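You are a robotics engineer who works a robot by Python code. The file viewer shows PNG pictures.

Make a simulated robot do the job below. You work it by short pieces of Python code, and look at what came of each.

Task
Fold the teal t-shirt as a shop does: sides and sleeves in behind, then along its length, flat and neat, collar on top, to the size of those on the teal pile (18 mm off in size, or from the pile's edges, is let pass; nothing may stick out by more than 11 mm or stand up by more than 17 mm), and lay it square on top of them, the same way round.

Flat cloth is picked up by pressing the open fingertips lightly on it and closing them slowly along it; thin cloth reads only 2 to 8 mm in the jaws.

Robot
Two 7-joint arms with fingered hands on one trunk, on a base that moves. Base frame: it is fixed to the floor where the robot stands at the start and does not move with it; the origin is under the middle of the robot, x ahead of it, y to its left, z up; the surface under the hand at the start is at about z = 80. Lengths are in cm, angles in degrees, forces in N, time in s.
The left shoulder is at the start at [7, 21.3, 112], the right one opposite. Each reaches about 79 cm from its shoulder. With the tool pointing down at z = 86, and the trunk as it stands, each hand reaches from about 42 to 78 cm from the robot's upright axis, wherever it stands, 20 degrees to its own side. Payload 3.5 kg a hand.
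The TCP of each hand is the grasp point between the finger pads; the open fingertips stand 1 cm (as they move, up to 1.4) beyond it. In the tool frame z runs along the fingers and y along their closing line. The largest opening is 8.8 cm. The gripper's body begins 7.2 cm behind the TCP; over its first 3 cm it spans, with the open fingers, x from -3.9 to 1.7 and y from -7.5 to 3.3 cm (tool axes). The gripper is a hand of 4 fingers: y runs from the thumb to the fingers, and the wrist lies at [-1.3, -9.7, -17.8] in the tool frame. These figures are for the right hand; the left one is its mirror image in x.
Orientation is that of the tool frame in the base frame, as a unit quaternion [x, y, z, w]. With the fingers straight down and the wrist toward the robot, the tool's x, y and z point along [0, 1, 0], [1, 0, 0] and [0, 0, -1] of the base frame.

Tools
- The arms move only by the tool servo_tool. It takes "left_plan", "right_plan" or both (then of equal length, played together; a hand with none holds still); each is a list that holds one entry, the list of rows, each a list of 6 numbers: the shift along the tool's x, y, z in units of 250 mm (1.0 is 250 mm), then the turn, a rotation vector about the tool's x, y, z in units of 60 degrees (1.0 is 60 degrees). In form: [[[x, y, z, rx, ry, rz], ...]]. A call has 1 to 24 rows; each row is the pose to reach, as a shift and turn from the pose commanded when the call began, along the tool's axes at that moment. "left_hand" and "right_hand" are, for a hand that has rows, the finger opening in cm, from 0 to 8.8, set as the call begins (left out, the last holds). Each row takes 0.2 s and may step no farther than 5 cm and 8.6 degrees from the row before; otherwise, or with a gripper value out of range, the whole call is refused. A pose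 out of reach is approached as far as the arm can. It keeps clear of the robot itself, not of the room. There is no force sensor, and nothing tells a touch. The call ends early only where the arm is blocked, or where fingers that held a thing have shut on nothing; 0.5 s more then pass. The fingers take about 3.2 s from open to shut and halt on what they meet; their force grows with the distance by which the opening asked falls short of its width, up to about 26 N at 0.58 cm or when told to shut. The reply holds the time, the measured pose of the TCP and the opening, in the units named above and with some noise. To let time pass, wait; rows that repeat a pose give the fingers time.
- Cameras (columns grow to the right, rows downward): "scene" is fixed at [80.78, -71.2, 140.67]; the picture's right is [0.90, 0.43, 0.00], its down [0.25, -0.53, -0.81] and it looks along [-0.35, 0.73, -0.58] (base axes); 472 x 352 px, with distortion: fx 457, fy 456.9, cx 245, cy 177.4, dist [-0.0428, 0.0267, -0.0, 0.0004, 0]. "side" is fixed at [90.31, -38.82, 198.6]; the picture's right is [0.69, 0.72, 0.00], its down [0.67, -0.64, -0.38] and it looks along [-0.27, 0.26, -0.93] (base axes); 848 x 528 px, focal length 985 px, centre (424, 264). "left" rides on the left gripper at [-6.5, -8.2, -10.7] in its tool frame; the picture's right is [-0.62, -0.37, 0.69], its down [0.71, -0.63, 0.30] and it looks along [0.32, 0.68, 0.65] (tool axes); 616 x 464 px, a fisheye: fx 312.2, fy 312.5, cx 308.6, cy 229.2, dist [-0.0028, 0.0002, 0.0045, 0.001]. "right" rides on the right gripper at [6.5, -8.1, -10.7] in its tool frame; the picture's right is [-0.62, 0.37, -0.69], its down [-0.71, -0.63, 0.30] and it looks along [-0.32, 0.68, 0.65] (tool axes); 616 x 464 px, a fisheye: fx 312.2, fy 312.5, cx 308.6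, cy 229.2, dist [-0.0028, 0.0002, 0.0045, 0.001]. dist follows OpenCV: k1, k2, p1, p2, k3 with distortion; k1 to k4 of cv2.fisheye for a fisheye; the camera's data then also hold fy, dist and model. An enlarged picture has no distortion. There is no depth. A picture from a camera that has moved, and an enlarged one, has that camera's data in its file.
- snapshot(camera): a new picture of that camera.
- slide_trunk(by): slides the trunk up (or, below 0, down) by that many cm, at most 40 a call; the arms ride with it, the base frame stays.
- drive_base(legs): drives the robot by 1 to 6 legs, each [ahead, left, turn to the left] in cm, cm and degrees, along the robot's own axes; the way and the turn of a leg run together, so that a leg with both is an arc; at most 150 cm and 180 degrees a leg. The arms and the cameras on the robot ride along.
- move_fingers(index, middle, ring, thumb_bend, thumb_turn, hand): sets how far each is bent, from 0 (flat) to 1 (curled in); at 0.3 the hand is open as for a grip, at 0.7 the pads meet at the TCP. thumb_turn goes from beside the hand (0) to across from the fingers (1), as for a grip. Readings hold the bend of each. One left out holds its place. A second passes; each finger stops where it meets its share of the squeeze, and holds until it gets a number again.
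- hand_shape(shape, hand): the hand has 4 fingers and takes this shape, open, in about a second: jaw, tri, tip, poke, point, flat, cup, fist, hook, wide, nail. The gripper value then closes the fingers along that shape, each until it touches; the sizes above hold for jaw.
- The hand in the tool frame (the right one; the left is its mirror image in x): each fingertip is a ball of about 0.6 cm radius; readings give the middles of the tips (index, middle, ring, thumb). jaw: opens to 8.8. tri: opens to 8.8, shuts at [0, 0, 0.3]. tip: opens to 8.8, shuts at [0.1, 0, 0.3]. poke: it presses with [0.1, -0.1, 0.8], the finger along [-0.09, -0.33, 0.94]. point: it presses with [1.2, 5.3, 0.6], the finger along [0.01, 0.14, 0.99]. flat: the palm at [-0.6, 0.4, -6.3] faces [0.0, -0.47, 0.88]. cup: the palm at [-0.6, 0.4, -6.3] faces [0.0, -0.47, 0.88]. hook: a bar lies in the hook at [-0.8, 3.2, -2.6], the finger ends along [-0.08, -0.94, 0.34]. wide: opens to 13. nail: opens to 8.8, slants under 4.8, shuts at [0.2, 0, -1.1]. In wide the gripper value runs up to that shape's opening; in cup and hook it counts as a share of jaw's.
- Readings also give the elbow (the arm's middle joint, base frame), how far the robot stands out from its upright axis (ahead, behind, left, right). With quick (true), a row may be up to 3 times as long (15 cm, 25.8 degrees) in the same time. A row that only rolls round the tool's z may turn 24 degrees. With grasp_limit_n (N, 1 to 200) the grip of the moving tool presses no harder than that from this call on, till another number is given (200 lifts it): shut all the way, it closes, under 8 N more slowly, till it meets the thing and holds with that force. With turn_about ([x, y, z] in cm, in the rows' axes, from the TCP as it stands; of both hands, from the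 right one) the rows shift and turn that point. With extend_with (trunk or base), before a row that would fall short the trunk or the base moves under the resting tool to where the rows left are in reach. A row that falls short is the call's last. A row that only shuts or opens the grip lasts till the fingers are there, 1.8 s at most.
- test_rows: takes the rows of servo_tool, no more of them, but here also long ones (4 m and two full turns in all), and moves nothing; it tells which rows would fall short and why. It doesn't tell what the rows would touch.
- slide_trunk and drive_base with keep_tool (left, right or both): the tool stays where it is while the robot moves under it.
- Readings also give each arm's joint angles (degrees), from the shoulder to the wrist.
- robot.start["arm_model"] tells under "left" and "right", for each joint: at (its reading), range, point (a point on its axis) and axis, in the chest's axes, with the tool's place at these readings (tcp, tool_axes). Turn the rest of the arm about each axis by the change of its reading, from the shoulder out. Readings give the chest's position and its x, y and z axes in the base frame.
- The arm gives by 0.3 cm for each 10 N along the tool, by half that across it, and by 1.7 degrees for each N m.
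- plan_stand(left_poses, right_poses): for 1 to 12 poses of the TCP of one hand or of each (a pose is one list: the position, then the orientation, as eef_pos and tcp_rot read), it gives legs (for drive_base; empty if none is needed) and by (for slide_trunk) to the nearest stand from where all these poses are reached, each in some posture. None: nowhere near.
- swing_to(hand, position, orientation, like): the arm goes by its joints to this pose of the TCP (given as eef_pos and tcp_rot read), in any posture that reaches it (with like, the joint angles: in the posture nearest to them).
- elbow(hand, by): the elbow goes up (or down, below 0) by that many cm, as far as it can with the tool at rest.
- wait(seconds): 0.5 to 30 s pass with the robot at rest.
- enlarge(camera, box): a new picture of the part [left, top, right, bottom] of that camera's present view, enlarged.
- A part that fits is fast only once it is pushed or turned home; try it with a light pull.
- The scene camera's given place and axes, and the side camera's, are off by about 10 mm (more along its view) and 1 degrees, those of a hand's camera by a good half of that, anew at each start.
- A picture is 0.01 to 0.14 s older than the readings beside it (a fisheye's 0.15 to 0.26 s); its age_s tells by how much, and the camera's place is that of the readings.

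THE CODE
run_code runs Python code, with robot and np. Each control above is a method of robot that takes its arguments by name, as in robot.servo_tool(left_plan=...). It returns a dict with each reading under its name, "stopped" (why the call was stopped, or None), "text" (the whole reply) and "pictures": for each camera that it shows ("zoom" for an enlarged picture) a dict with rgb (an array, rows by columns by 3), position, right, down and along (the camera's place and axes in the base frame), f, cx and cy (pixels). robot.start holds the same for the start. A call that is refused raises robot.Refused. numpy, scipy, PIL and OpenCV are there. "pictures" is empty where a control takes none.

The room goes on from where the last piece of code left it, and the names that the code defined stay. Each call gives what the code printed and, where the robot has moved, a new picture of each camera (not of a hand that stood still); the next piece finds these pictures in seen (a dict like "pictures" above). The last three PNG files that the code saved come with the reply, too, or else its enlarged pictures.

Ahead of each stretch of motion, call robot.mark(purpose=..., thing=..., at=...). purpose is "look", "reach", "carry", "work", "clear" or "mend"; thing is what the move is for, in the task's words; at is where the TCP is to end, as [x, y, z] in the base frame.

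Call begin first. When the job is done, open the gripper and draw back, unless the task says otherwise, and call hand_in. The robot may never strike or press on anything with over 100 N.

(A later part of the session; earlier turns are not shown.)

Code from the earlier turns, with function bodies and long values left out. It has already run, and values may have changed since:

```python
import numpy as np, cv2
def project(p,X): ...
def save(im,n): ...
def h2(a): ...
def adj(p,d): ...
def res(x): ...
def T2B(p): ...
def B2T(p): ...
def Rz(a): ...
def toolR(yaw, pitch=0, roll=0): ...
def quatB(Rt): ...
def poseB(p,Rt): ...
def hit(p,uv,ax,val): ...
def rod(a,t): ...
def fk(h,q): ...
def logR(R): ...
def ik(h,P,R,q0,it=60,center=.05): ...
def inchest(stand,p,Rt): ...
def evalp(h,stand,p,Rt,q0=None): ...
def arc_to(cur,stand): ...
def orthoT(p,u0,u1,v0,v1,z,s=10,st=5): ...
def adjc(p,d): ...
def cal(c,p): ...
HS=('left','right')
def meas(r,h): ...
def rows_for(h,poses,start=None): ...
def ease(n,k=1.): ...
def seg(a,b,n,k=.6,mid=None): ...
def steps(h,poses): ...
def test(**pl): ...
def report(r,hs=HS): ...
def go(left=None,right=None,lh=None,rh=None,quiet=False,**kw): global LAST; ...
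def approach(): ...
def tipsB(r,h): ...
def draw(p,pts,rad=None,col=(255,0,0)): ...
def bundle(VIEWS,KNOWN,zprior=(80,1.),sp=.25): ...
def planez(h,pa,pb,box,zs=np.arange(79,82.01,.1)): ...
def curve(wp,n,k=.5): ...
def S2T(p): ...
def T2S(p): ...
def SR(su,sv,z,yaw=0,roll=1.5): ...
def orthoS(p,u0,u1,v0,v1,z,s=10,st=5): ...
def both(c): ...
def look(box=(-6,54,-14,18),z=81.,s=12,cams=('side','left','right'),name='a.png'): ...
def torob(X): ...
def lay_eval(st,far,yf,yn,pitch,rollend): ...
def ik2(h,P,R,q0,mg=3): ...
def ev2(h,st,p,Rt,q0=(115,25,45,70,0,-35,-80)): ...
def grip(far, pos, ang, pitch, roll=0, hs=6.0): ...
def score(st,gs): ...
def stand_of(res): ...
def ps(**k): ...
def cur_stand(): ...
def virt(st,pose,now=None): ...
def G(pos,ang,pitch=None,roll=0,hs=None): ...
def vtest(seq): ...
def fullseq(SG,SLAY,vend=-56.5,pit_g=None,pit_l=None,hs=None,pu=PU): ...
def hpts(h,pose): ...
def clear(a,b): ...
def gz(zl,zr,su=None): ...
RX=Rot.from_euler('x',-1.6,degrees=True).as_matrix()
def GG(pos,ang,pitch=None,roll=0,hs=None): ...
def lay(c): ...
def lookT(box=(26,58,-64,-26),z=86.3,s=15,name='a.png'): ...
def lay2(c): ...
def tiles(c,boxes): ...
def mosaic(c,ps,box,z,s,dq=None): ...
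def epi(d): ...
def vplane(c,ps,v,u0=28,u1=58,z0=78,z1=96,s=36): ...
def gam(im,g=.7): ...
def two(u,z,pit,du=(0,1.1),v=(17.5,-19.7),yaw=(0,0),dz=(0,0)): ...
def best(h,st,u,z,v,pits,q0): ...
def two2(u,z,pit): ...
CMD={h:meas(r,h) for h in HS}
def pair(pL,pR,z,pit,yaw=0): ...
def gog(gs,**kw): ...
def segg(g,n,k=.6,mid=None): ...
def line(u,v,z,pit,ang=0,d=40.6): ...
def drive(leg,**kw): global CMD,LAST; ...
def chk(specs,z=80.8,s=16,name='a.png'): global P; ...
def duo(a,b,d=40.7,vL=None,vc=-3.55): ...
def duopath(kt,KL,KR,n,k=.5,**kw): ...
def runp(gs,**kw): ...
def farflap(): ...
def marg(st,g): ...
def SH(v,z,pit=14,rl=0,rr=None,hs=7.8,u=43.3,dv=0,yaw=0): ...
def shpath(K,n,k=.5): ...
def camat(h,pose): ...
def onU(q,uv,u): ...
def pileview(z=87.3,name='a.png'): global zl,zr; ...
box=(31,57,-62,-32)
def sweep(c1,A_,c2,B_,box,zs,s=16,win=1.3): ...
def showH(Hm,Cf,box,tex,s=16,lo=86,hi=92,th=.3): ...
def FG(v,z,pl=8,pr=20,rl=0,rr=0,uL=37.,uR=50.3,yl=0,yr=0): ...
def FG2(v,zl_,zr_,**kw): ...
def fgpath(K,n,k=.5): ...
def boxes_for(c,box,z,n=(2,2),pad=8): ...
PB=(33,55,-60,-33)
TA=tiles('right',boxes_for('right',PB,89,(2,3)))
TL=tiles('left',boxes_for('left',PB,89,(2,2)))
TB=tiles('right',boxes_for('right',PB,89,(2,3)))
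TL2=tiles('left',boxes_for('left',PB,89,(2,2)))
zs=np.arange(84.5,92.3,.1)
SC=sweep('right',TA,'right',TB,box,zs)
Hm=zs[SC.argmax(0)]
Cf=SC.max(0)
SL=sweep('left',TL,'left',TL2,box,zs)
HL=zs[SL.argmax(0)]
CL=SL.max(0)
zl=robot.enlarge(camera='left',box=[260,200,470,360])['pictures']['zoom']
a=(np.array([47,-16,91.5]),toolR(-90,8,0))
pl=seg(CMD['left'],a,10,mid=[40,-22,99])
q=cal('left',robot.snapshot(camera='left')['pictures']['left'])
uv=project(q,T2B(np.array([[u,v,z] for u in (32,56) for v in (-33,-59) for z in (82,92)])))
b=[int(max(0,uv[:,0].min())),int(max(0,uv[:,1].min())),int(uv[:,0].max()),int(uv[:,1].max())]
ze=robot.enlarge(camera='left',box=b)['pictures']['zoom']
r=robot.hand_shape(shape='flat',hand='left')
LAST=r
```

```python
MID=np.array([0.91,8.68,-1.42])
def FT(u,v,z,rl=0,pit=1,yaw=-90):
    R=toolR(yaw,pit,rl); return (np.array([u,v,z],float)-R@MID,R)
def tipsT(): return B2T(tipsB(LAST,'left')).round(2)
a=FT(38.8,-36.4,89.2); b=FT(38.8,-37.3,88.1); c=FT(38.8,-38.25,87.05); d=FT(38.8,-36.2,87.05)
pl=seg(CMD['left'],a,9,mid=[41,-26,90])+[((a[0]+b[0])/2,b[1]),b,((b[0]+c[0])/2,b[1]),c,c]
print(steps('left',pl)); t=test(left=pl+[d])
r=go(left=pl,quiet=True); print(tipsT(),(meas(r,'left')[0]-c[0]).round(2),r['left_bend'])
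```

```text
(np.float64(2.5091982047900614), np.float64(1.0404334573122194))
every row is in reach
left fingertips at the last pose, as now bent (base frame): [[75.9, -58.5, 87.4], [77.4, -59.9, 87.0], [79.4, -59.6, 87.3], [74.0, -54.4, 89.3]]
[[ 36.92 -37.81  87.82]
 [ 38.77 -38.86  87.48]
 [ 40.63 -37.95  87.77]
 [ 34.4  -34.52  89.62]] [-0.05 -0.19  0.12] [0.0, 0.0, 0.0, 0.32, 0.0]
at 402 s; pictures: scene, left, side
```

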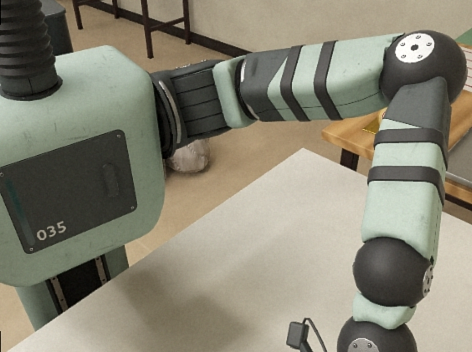

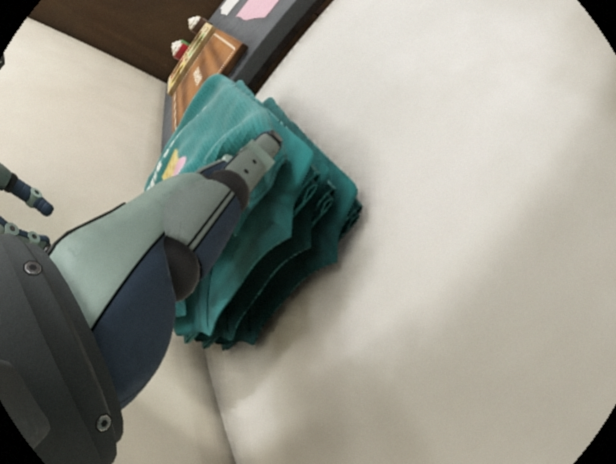

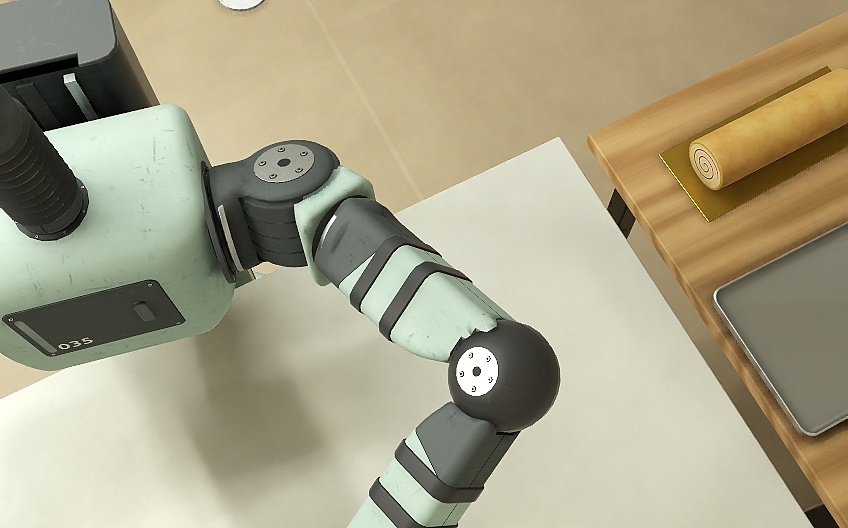

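```python
print(LAST['left_fingertips']); MID=np.array(LAST['left_fingertips'][1])
z0=robot.enlarge(camera='right',box=[70,0,250,160])['pictures']['zoom']
c=CMD['left']; d=(c[0]+[0,2.3,-.05],c[1]); e=(c[0]+[0,3.3,3.0],c[1])
r=go(left=seg(c,d,6),quiet=True); print(tipsT(),(meas(r,'left')[0]-d[0]).round(2))
z1=robot.enlarge(camera='right',box=[70,0,250,160])['pictures']['zoom']
f=FT(45,-34.5,91.5)
r=go(left=seg(d,f,6,mid=d[0]+[0,.6,4.5]),quiet=True)
z2=robot.enlarge(camera='right',box=[70,0,250,160])['pictures']['zoom']
save(gam(np.hstack([z0['rgb'],z1['rgb'],z2['rgb']]),.7),'a.png')
```

```text
[[-0.94, 8.06, -2.08], [0.9, 9.11, -1.7], [2.77, 8.21, -1.96], [-3.42, 4.76, -3.93]]
[[ 36.96 -35.55  87.61]
 [ 38.81 -36.37  87.17]
 [ 40.67 -35.69  87.55]
 [ 34.44 -32.26  89.43]] [ 0.   -0.21  0.02]
at 406 s; pictures: scene, left, side, a.png
```

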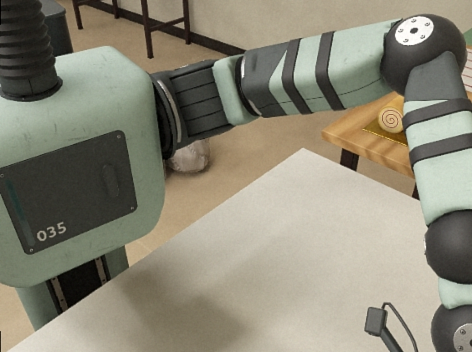

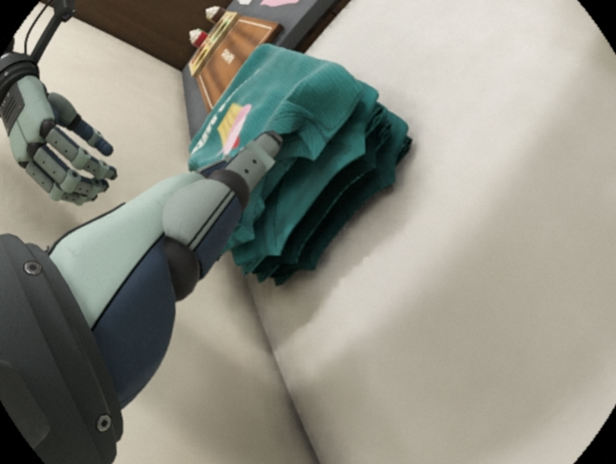

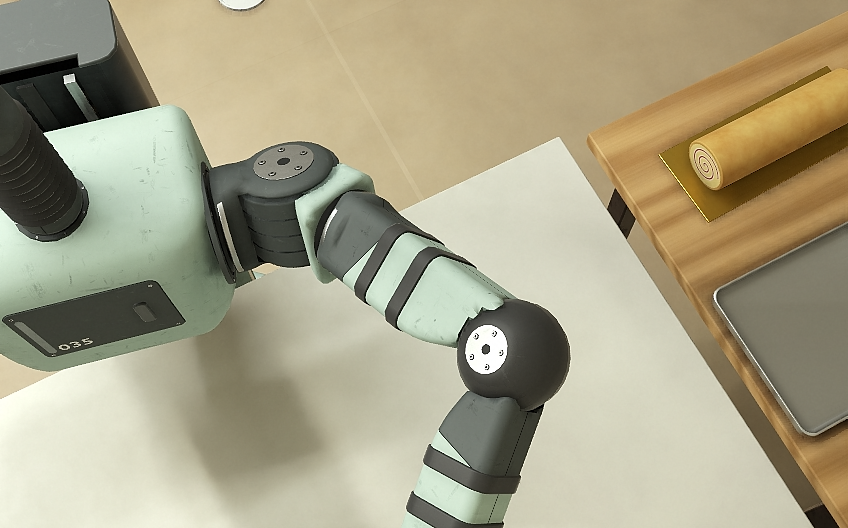

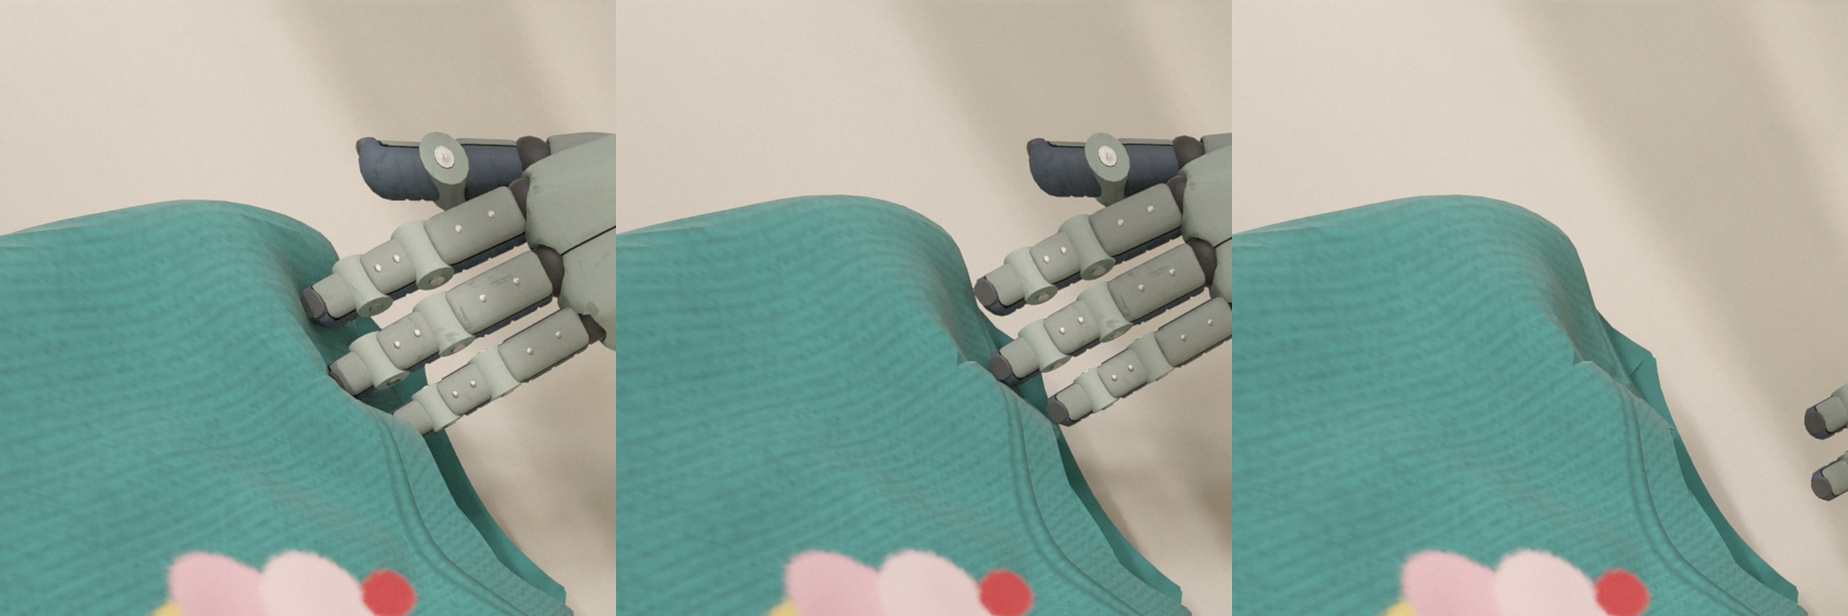

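```python
st=cur_stand(); print(np.round(st,1))
for v,z in ((-45,98),(-33,101),(-22,99),(-16,94),(-12,91),(-27,98.5)):
    print((v,z),[((pl_,pr_,rl,rr),tuple(int(round(x)) for x in marg(st,FG(v,z,pl=pl_,pr=pr_,rl=rl,rr=rr,uL=36.7,uR=50.05)))) for pl_,pr_,rl,rr in ((8,12,0,0),(8,14,15,15),(10,18,25,25),(12,22,30,35))])
for rl,rr,pr_ in((25,25,18),(30,35,22),(15,15,14)):
    g=FG(-16,94,pl=10,pr=pr_,rl=rl,rr=rr,uL=36.7,uR=50.05); print(round(clear(g['left'],g['right']),1))
```

```text
[ -9.6 -25.  -12.3 110.2]
(-45, 98) [((8, 12, 0, 0), (34, 34)), ((8, 14, 15, 15), (20, 34)), ((10, 18, 25, 25), (9, 36)), ((12, 22, 30, 35), (3, 38))]
(-33, 101) [((8, 12, 0, 0), (37, 24)), ((8, 14, 15, 15), (35, 33)), ((10, 18, 25, 25), (32, 39)), ((12, 22, 30, 35), (27, 43))]
(-22, 99) [((8, 12, 0, 0), (27, 9)), ((8, 14, 15, 15), (32, 21)), ((10, 18, 25, 25), (30, 28)), ((12, 22, 30, 35), (29, 32))]
(-16, 94) [((8, 12, 0, 0), (24, -1)), ((8, 14, 15, 15), (25, 11)), ((10, 18, 25, 25), (26, 19)), ((12, 22, 30, 35), (26, 24))]
(-12, 91) [((8, 12, 0, 0), (25, -3)), ((8, 14, 15, 15), (23, 0)), ((10, 18, 25, 25), (24, 11)), ((12, 22, 30, 35), (22, 16))]
(-27, 98.5) [((8, 12, 0, 0), (30, 17)), ((8, 14, 15, 15), (35, 28)), ((10, 18, 25, 25), (32, 34)), ((12, 22, 30, 35), (31, 37))]
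3.2
2.7
3.8
at 406 s; pictures: none, as the robot has not moved
```

```python
s1=robot.snapshot(camera='scene'); s2=robot.snapshot(camera='side')
print(s1['text'][:1500])
```

```text
taken
at 406 s; pictures: none, as the robot has not moved
```

```python
from PIL import Image
ims=[robot.snapshot(camera=c)['pictures'][c]['rgb'] for c in ['scene','side','left','right']]
Image.fromarray(np.ascontiguousarray(ims[1])).save('a.png')
Image.fromarray(np.hstack([gam(ims[2]),gam(ims[3])])).save('b.png')
Image.fromarray(cv2.resize(ims[0],None,fx=2,fy=2,interpolation=cv2.INTER_CUBIC)).save('c.png')
print(CMD); report(LAST)
```

```text
{'left': (array([ 44.12980617, -25.39      ,  89.78455175]), array([[ 9.99847695e-01,  2.22010786e-16,  1.74524064e-02],
       [ 2.22044605e-16, -1.00000000e+00,  0.00000000e+00],
       [ 1.74524064e-02,  3.87521269e-18, -9.99847695e-01]])), 'right': (array([ 52. , -44.2, 100. ]), array([[-0.97029573, -0.00675486,  0.24182757],
       [-0.0420093 ,  0.98912831, -0.14092695],
       [-0.23824656, -0.14689982, -0.96003074]]))}
left p [ 44.12 -25.57  89.78] err [-0.01 -0.18 -0.  ] rot err [ 0.3 -0.   0.1] gap 0.0 bend [0.0, 0.0, 0.0, 0.32, 0.0] 
   tips [[-0.94, 8.06, -2.08], [0.9, 8.89, -1.61], [2.77, 8.21, -1.96], [-3.42, 4.76, -3.93]] q [119.5, 33.1, 46.4, 92.8, 21.7, -30.2, -93.2]
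right p [ 51.9  -44.18  99.99] err [-0.1   0.02 -0.01] rot err [-0.2 -0.2  0. ] gap 3.57 bend [0.54, 0.53, 0.54, 0.53, 1.0] 
   tips [[0.54, 2.31, 0.3], [-0.93, 2.37, 0.42], [-2.31, 2.33, -0.06], [-0.06, -2.56, 0.29]] q [117.2, 2.6, 26.7, 42.3, -12.1, -66.9, -88.4]
at 406 s; pictures: a.png, b.png, c.png
```

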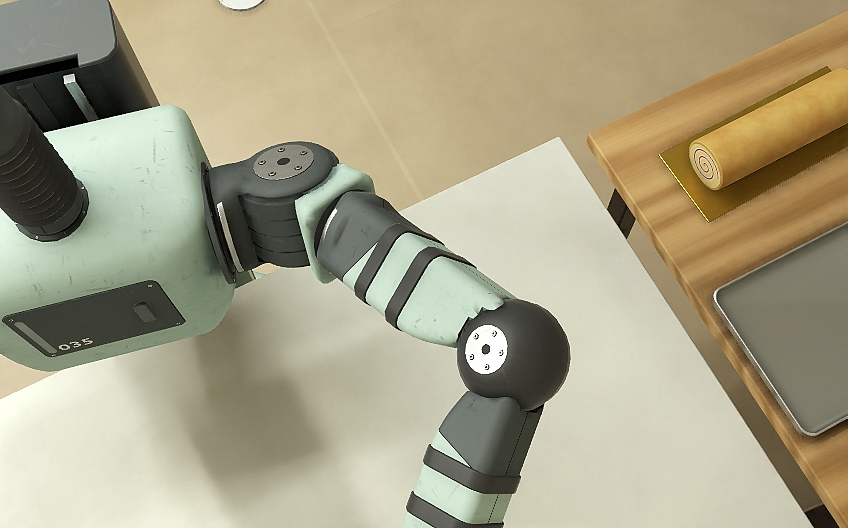

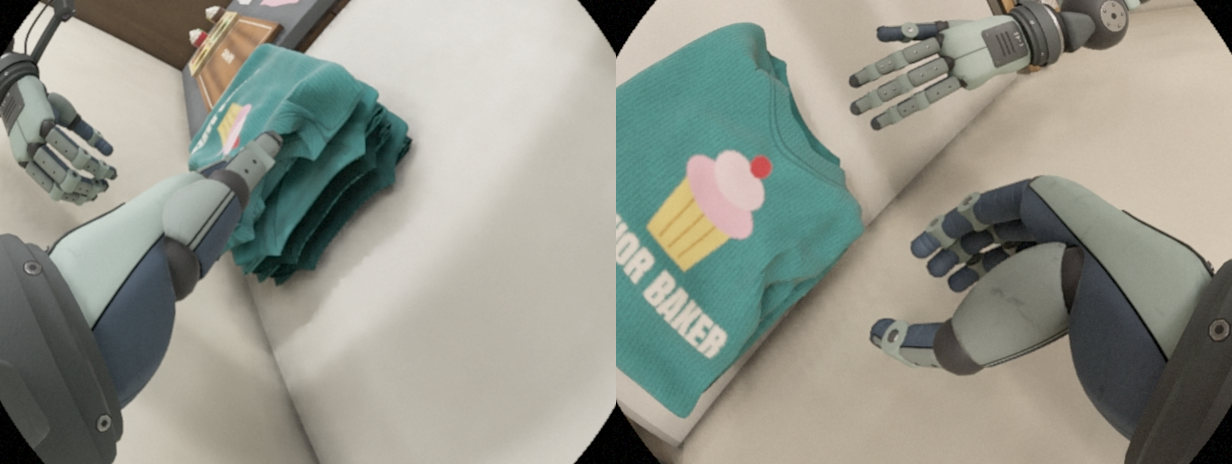

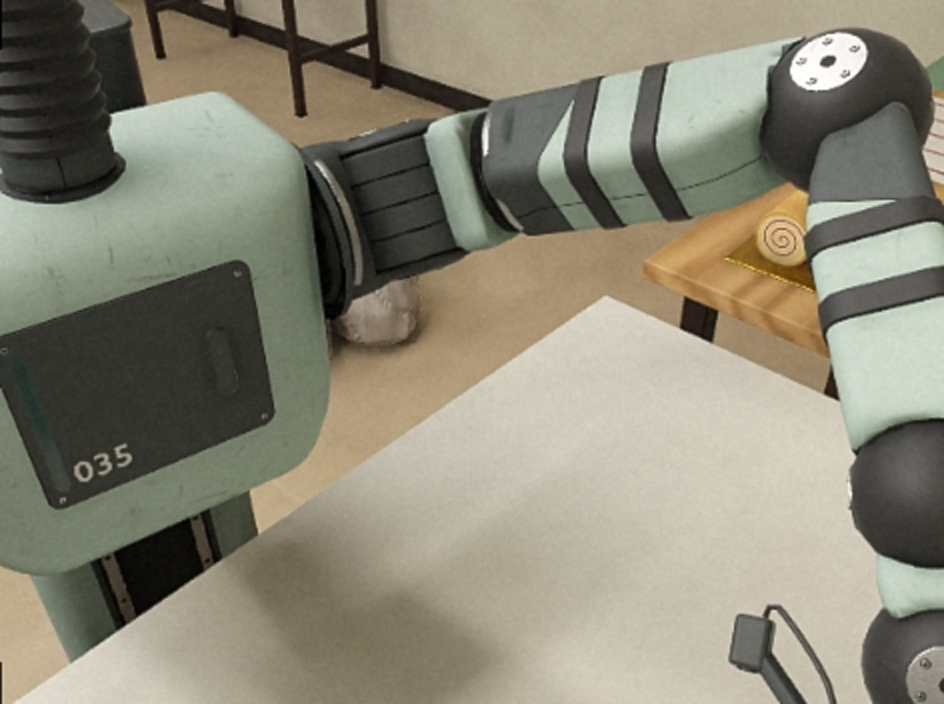

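```python
a=robot.enlarge(camera='left',box=[170,20,440,300])['pictures']['zoom']['rgb']
b=robot.enlarge(camera='right',box=[0,0,320,440])['pictures']['zoom']['rgb']
print(a.shape,b.shape)
Image.fromarray(gam(a)).save('a.png'); Image.fromarray(gam(b)).save('b.png')
print(RX,PB,box)
```

```text
(616, 616, 3) (616, 616, 3)
[[ 1.         -0.          0.        ]
 [ 0.          0.99961012  0.02792164]
 [-0.         -0.02792164  0.99961012]] (33, 55, -60, -33) (31, 57, -62, -32)
at 406 s; pictures: a.png, b.png
```

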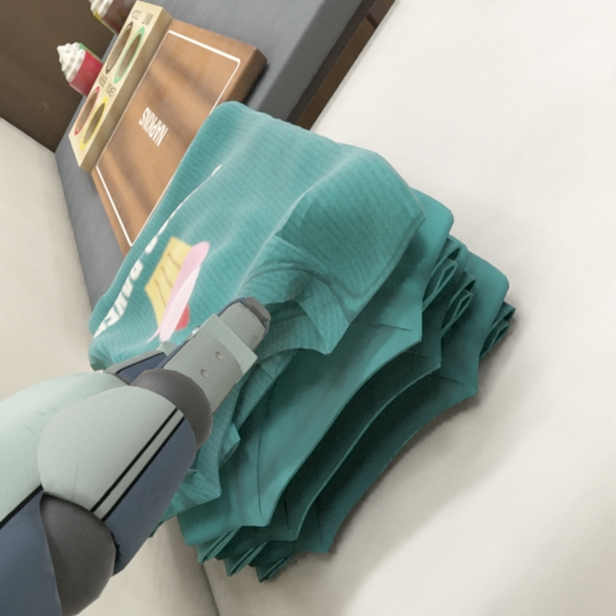

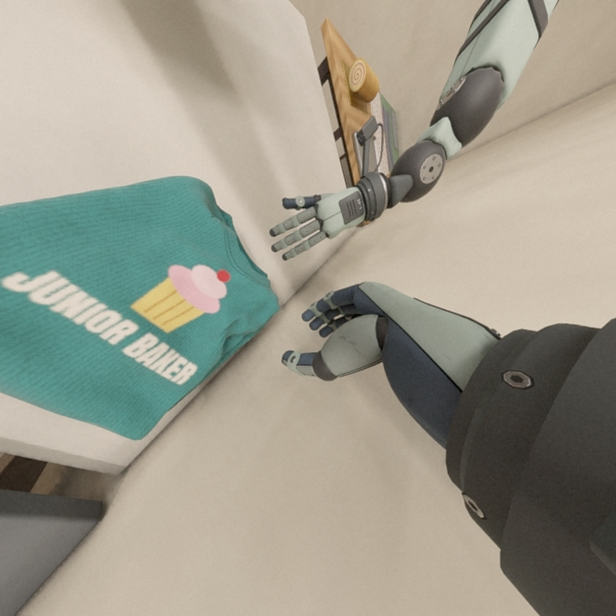

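```python
g=FG(-58,92.5,pl=9,pr=18,rl=2,rr=5,uL=36.9,uR=50.1)
robot.mark(purpose='mend',thing='teal t-shirt (regrip at its fold to straighten the collar end)',at=[float(x) for x in T2B(g['left'][0])])
n=16
pl_=curve([CMD['left'][0],(42.5,-28.5,94),(39,-38,96.5),(37,-52,95.5),g['left'][0]],n)
sl=seg(CMD['left'],g['left'],n); L=[(p,s[1]) for p,s in zip(pl_,sl)]
Rr=seg(CMD['right'],g['right'],n,mid=(51.5,-56,99))
gs=[{'left':a,'right':b} for a,b in zip(L,Rr)]
print([round(clear(x['left'],x['right']),1) for x in gs])
print(np.round(steps('left',L),1),np.round(steps('right',Rr),1))
t=robot.test_rows(left_plan=[rows_for('left',L)],right_plan=[rows_for('right',Rr)]); print([l for l in t['text'].split('\n') if 'fingertips' not in l])
```

```text
[11.4, 10.8, 10.4, 10.0, 9.5, 8.9, 8.4, 7.9, 7.5, 7.3, 6.8, 6.4, 6.1, 4.8, 3.9, 3.2]
[3.  0.7] [1.4 1.3]
['every row is in reach']
at 406 s; pictures: scene, side
```

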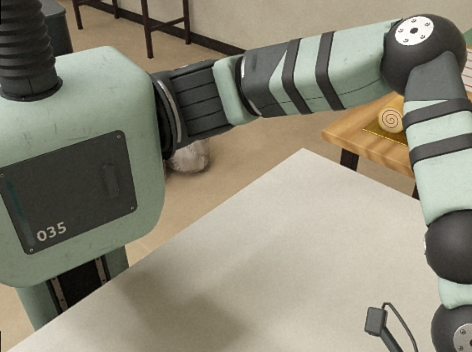

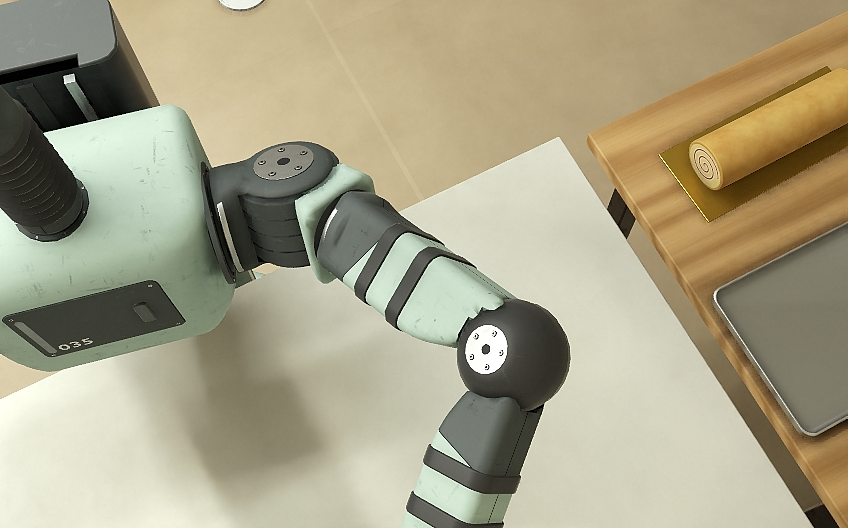

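```python
r=robot.hand_shape(shape='jaw',hand='left'); LAST=r; print(r['stopped'],r['t'])
r=gog(gs,lh=4.0,rh=4.0)
chk([('left',(30,56,-66,-40)),('right',(30,56,-66,-40))],z=88.3,s=20)
```

```text
None 407.1
t 411.6 chest z 110.16
left p [ 36.83 -58.17  92.42] err [-0.07 -0.17 -0.08] rot err [ 0.1  0.  -0.1] gap 3.99 bend [0.52, 0.52, 0.52, 0.51, 1.0] 
   tips [[-0.48, 2.62, 0.38], [0.91, 2.6, 0.32], [2.26, 2.65, -0.04], [-0.01, -2.65, 0.17]] q [112.9, -20.3, 57.3, 54.8, 26.2, -25.2, -70.8]
right p [ 49.98 -58.05  92.44] err [-0.12 -0.05 -0.06] rot err [ 0.  -0.  -0.1] gap 3.91 bend [0.52, 0.52, 0.52, 0.52, 1.0] 
   tips [[0.51, 2.61, 0.25], [-0.92, 2.62, 0.34], [-2.35, 2.59, -0.04], [0.01, -2.7, 0.23]] q [100.6, 23.1, 36.5, 34.1, -22.4, -73.2, -99.7]
at 412 s; pictures: scene, right, left, side, a.png
```

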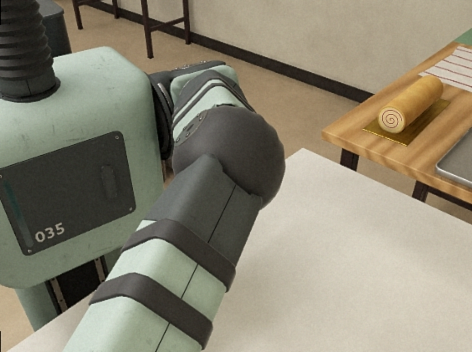

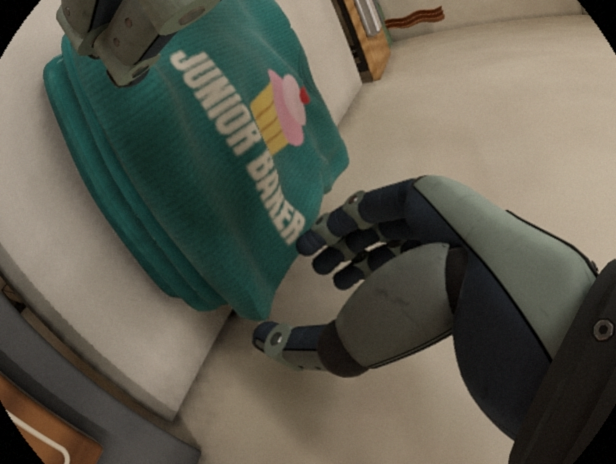

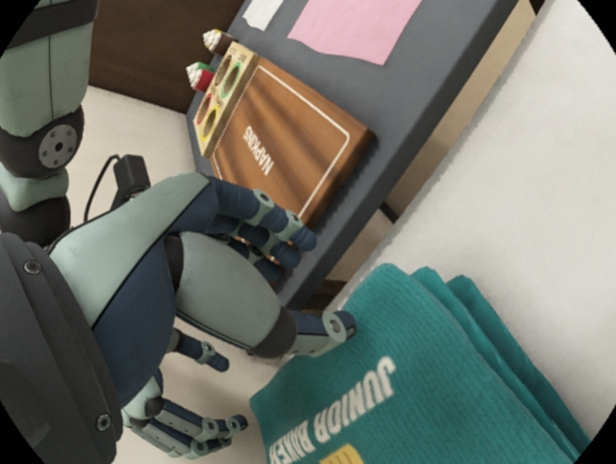

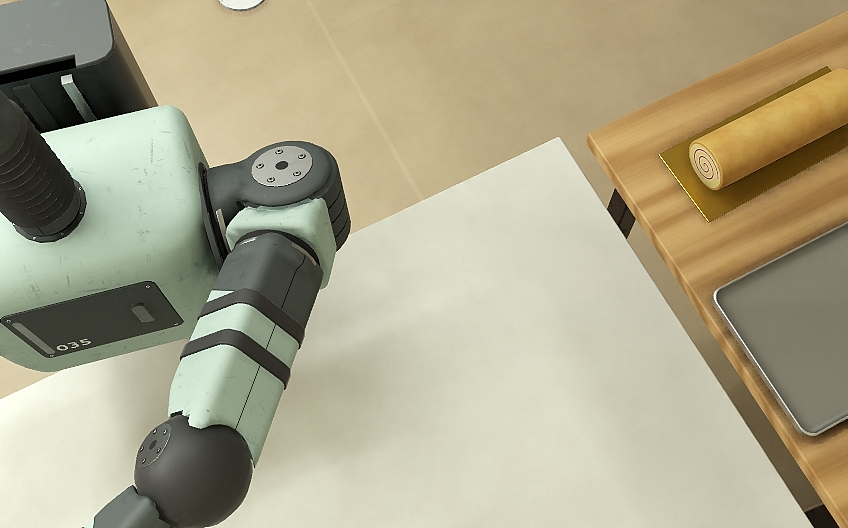

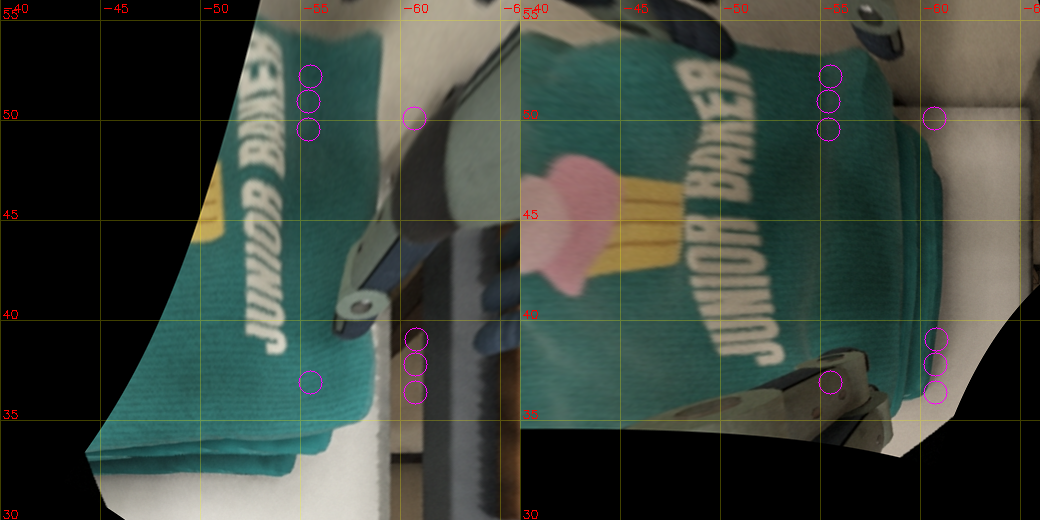

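```python
kw=dict(pl=9,pr=18,rl=2,rr=5,uL=36.9,uR=50.1)
g=FG2(-58,87.7,88.1,**kw)
robot.mark(purpose='reach',thing='fold of the teal t-shirt',at=[float(x) for x in T2B(g['left'][0])])
r=gog(segg(g,5))
r=gog(segg(FG2(-57.3,87.7,88.1,**kw),4),lh=2.0,rh=2.0)
r=gog(segg(FG2(-56.7,87.7,88.1,**kw),4),lh=0,rh=0)
```

```text
t 413.1 chest z 110.14
left p [ 36.87 -58.17  87.98] err [-0.03 -0.17  0.28] rot err [ 0.1 -0.2 -0.1] gap 3.99 bend [0.52, 0.52, 0.52, 0.5, 1.0] 
   tips [[-0.48, 2.62, 0.38], [0.91, 2.6, 0.32], [2.26, 2.65, -0.04], [0.08, -2.71, 0.19]] q [107.5, -21.4, 54.2, 53.9, 23.5, -21.7, -71.7]
right p [ 49.9  -58.07  88.2 ] err [-0.2  -0.07  0.1 ] rot err [ 0.2 -0.1 -0. ] gap 3.91 bend [0.52, 0.52, 0.52, 0.52, 1.0] 
   tips [[0.51, 2.61, 0.25], [-0.92, 2.62, 0.34], [-2.35, 2.59, -0.04], [0.01, -2.7, 0.23]] q [95.4, 22.5, 38.2, 32.0, -19.4, -71.5, -105.2]
t 414.4 chest z 110.14
left p [ 36.87 -57.36  87.98] err [-0.03 -0.06  0.28] rot err [ 0.1 -0.2 -0. ] gap 2.04 bend [0.62, 0.62, 0.62, 0.6, 1.0] 
   tips [[-0.46, 1.49, 0.2], [0.9, 1.41, 0.25], [2.31, 1.54, 0.01], [0.07, -1.76, 0.04]] q [108.3, -19.7, 54.5, 56.9, 23.4, -20.5, -71.5]
right p [ 49.91 -57.32  88.17] err [-0.19 -0.02  0.07] rot err [ 0.  -0.  -0.1] gap 1.72 bend [0.66, 0.66, 0.66, 0.65, 1.0] 
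   tips [[0.52, 1.2, 0.22], [-0.84, 1.12, 0.16], [-2.27, 1.15, 0.03], [0.13, -0.4, -0.07]] q [96.3, 22.5, 37.3, 34.3, -20.0, -69.8, -104.5]
t 415.8 chest z 110.11
left p [ 36.83 -57.05  88.04] err [-0.07 -0.35  0.34] rot err [-0.1 -0.2 -0.1] gap 0.0 bend [0.7, 0.7, 0.72, 0.63, 1.0] 
   tips [[-0.59, 0.32, 0.44], [1.01, 0.16, 0.5], [2.3, 0.06, 0.13], [0.09, -1.57, 0.3]] q [108.8, -18.4, 54.7, 59.0, 22.9, -19.6, -71.5]
right p [ 49.89 -56.85  88.32] err [-0.21 -0.15  0.22] rot err [ 0.1  0.  -0.2] gap 0.76 bend [0.68, 0.68, 0.7, 0.66, 1.0] 
   tips [[0.85, 0.93, 0.37], [-0.95, 0.78, 0.28], [-2.32, 0.51, 0.06], [0.26, -0.54, -0.04]] q [97.4, 22.4, 36.4, 36.3, -20.3, -68.3, -103.8]
at 416 s; pictures: scene, right, left, side
```

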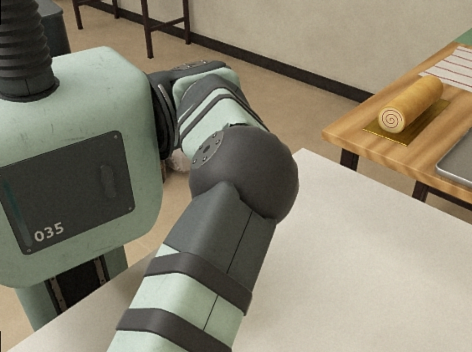

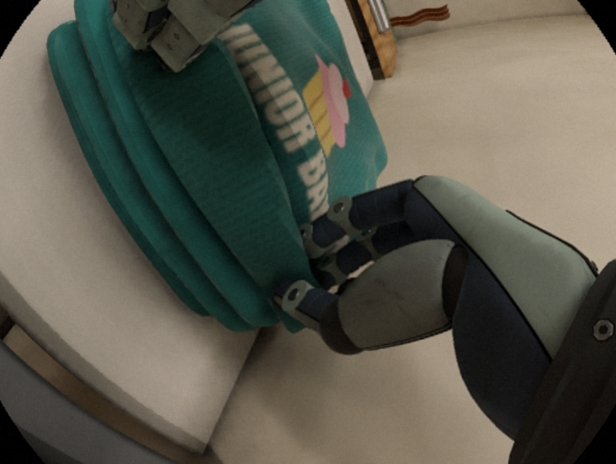

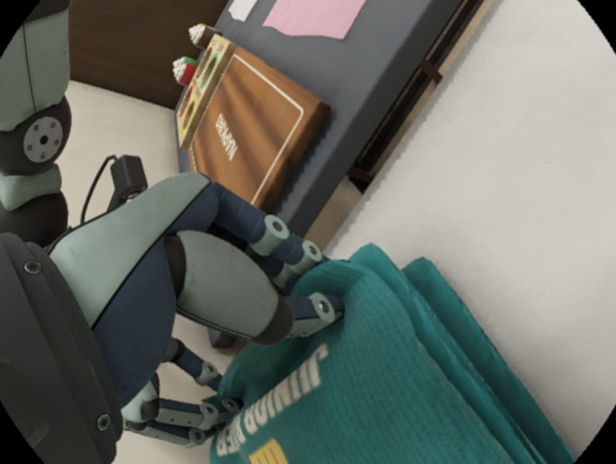

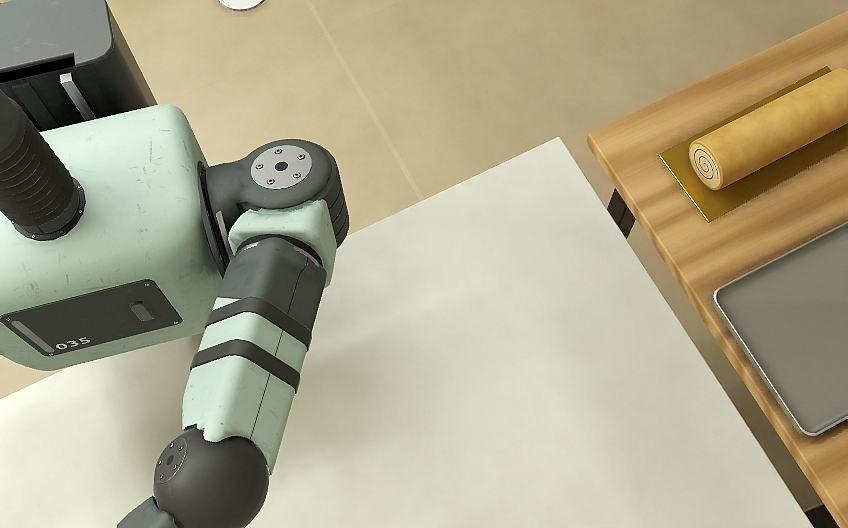

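```python
K=[(-56.7,87.7,88.1,9,18,2,5,36.9,50.1),(-56.0,90.2,90.4,9,17,2,5,36.9,50.1),(-52,94.5,94.5,8,16,3,5,36.8,50.0)]
gs=fgpath(K,8)
robot.mark(purpose='mend',thing='teal t-shirt (turn it over off the collar end of the pile)',at=[float(x) for x in T2B(gs[-1]['left'][0])])
r=runp(gs)
a=robot.enlarge(camera='left',box=[130,180,560,464])['pictures']['zoom']['rgb']
b=robot.enlarge(camera='right',box=[20,20,420,420])['pictures']['zoom']['rgb']
save(np.hstack([gam(a),gam(b)]),'a.png')
```

```text
[1.3 0.4] [1.3 0.4]
t 418.7 chest z 110.19
left p [ 36.78 -52.08  94.48] err [-0.02 -0.08 -0.02] rot err [ 0.2 -0.1 -0.1] gap 0.0 bend [0.7, 0.7, 0.71, 0.65, 1.0] 
   tips [[-0.61, 0.16, 0.37], [0.94, 0.35, 0.44], [2.3, 0.06, 0.13], [0.14, -1.14, 0.37]] q [118.8, -7.7, 60.3, 73.1, 27.7, -21.4, -70.5]
right p [ 49.84 -52.03  94.52] err [-0.16 -0.03  0.02] rot err [ 0.  -0.3 -0.1] gap 0.42 bend [0.66, 0.7, 0.71, 0.68, 1.0] 
   tips [[0.38, 1.09, 0.25], [-1.15, 0.63, 0.31], [-2.31, 0.21, -0.04], [0.3, -0.5, 0.13]] q [109.2, 20.7, 33.4, 48.2, -19.0, -64.6, -96.9]
at 419 s; pictures: scene, right, left, side, a.png
```

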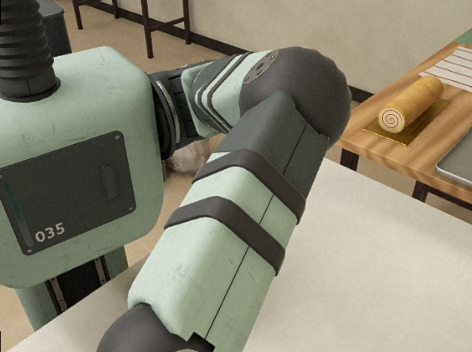

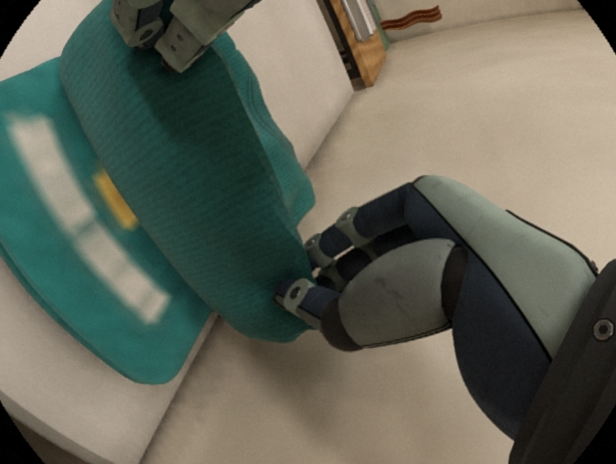

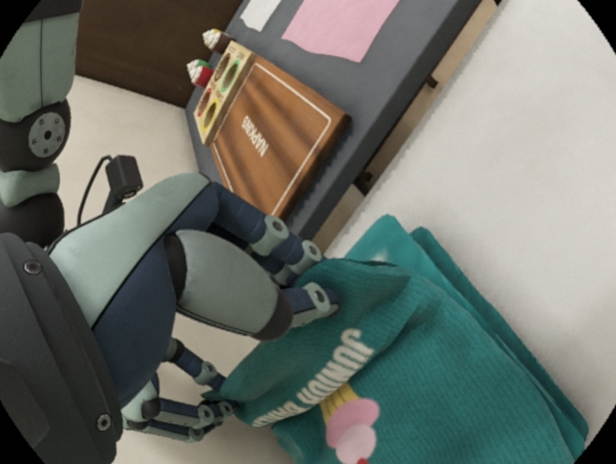

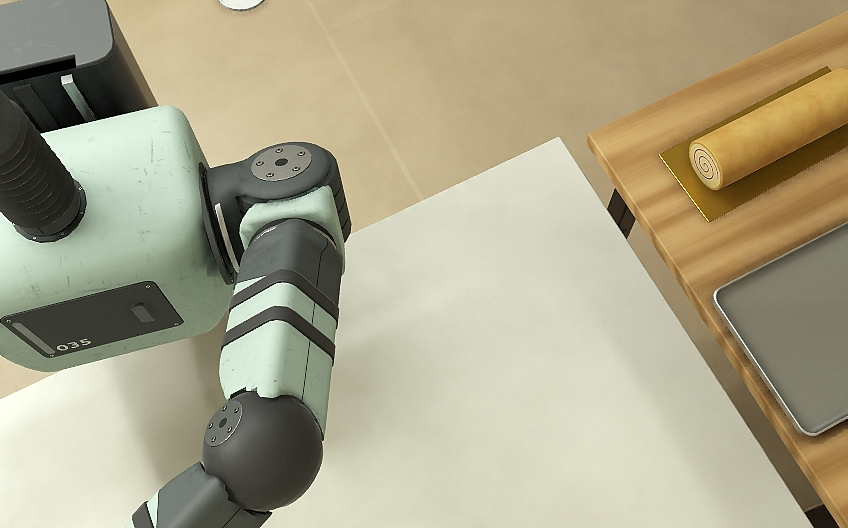

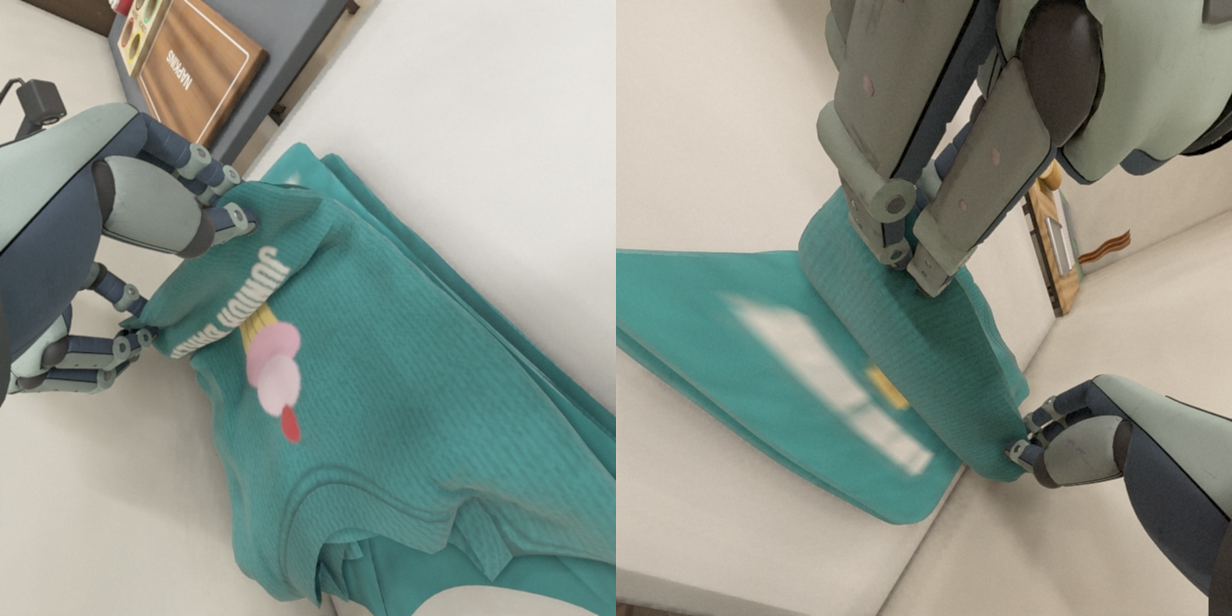

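```python
K=[(-52,94.5,94.5,8,16,3,5,36.8,50.0),(-45,98.5,98.5,6,13,5,6,36.7,50.0),(-33,101,101,6,12,10,10,36.6,50.0),(-25,99.8,99.8,8,15,17,17,36.5,49.9)]
gs=fgpath(K,18)
print([round(clear(x['left'],x['right']),1) for x in gs])
t=robot.test_rows(**{h+'_plan':[rows_for(h,[g[h] for g in gs])] for h in HS}); print([l for l in t['text'].split('\n') if 'fingertips' not in l])
st=cur_stand()
for v,z,pl,pr,rl,rr in [(-25,99.8,8,15,17,17),(-25,99.8,6,12,10,10),(-16,94,8,15,17,17),(-16,94,10,18,25,25),(-12,91,10,18,25,25),(-12,91,8,15,15,15),(-12,91,8,15,5,5),(-12,91,8,15,5,25),(-10,88,8,15,5,25)]:
    g=FG(v,z,pl,pr,rl,rr,36.5,49.9); print(v,z,pl,pr,rl,rr,np.round(marg(st,g),1),round(clear(g['left'],g['right']),1))
```

```text
[3.5, 3.6, 3.7, 3.8, 3.9, 3.9, 4.0, 4.0, 4.0, 4.1, 4.1, 4.1, 4.1, 4.0, 3.9, 3.8, 3.7, 3.6]
['every row is in reach']
-25 99.8 8 15 17 17 [32.4 26.8] 3.6
-25 99.8 6 12 10 10 [34.1 20.6] 4.1
-16 94 8 15 17 17 [24.9 12.8] 3.6
-16 94 10 18 25 25 [26.1 18.9] 3.2
-12 91 10 18 25 25 [22.7 10.6] 3.2
-12 91 8 15 15 15 [22.7 -0.2] 3.6
-12 91 8 15 5 5 [23.8 -1.6] 3.6
-12 91 8 15 5 25 [23.8  7.8] 4.2
-10 88 8 15 5 25 [25.2 -0.4] 4.2
at 419 s; pictures: scene, side
```

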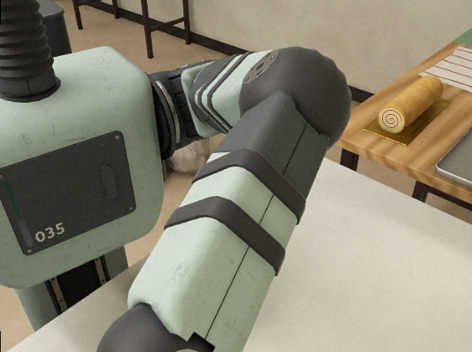

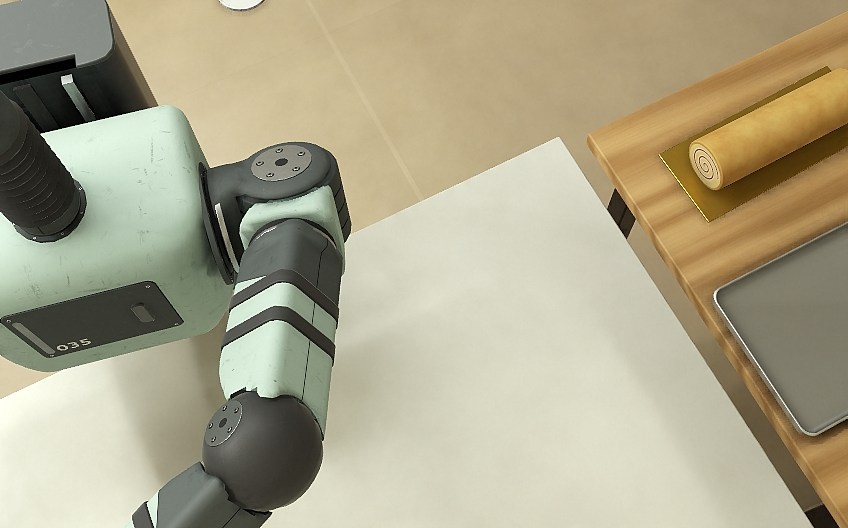

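```python
K=[(-52,94.5,94.5,8,16,3,5,36.8,50.0),(-45,98.5,98.5,6,13,4,6,36.7,50.0),(-33,101,101,6,12,6,10,36.6,50.0),(-25,99.8,99.8,6,13,8,14,36.5,49.9)]
gs=fgpath(K,18)
robot.mark(purpose='mend',thing='teal t-shirt (turn it over off the collar end of the pile)',at=[float(x) for x in T2B(gs[-1]['left'][0])])
r=runp(gs)
def look(bl=(130,120,560,464),br=(0,20,420,440),name='a.png'):
    a=robot.enlarge(camera='left',box=list(bl))['pictures']['zoom']; b=robot.enlarge(camera='right',box=list(br))['pictures']['zoom']
    A_,B_=gam(a['rgb']),gam(b['rgb']); H=max(A_.shape[0],B_.shape[0])
    pad=lambda x: np.pad(x,((0,H-x.shape[0]),(0,0),(0,0)))
    save(np.hstack([pad(A_),pad(B_)]),name); return a,b
_=look()
```

```text
[2.1 0.5] [2.1 0.8]
t 423.5 chest z 110.17
left p [ 36.55 -25.18  99.82] err [ 0.05 -0.18  0.02] rot err [ 0.2 -0.   0.1] gap 0.0 bend [0.7, 0.7, 0.71, 0.65, 1.0] 
   tips [[-0.61, 0.16, 0.37], [0.94, 0.35, 0.44], [2.3, 0.06, 0.13], [0.14, -1.14, 0.37]] q [139.0, 36.2, 52.8, 112.1, 35.7, -27.9, -83.0]
right p [ 49.83 -25.13  99.72] err [-0.07 -0.13 -0.08] rot err [-0.2  0.2 -0. ] gap 0.42 bend [0.66, 0.7, 0.71, 0.68, 1.0] 
   tips [[0.54, 1.0, 0.35], [-1.15, 0.63, 0.31], [-2.31, 0.21, -0.04], [0.41, -0.47, 0.12]] q [112.1, -0.7, 46.6, 52.7, -13.8, -48.7, -78.6]
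at 424 s; pictures: scene, right, left, side, a.png
```

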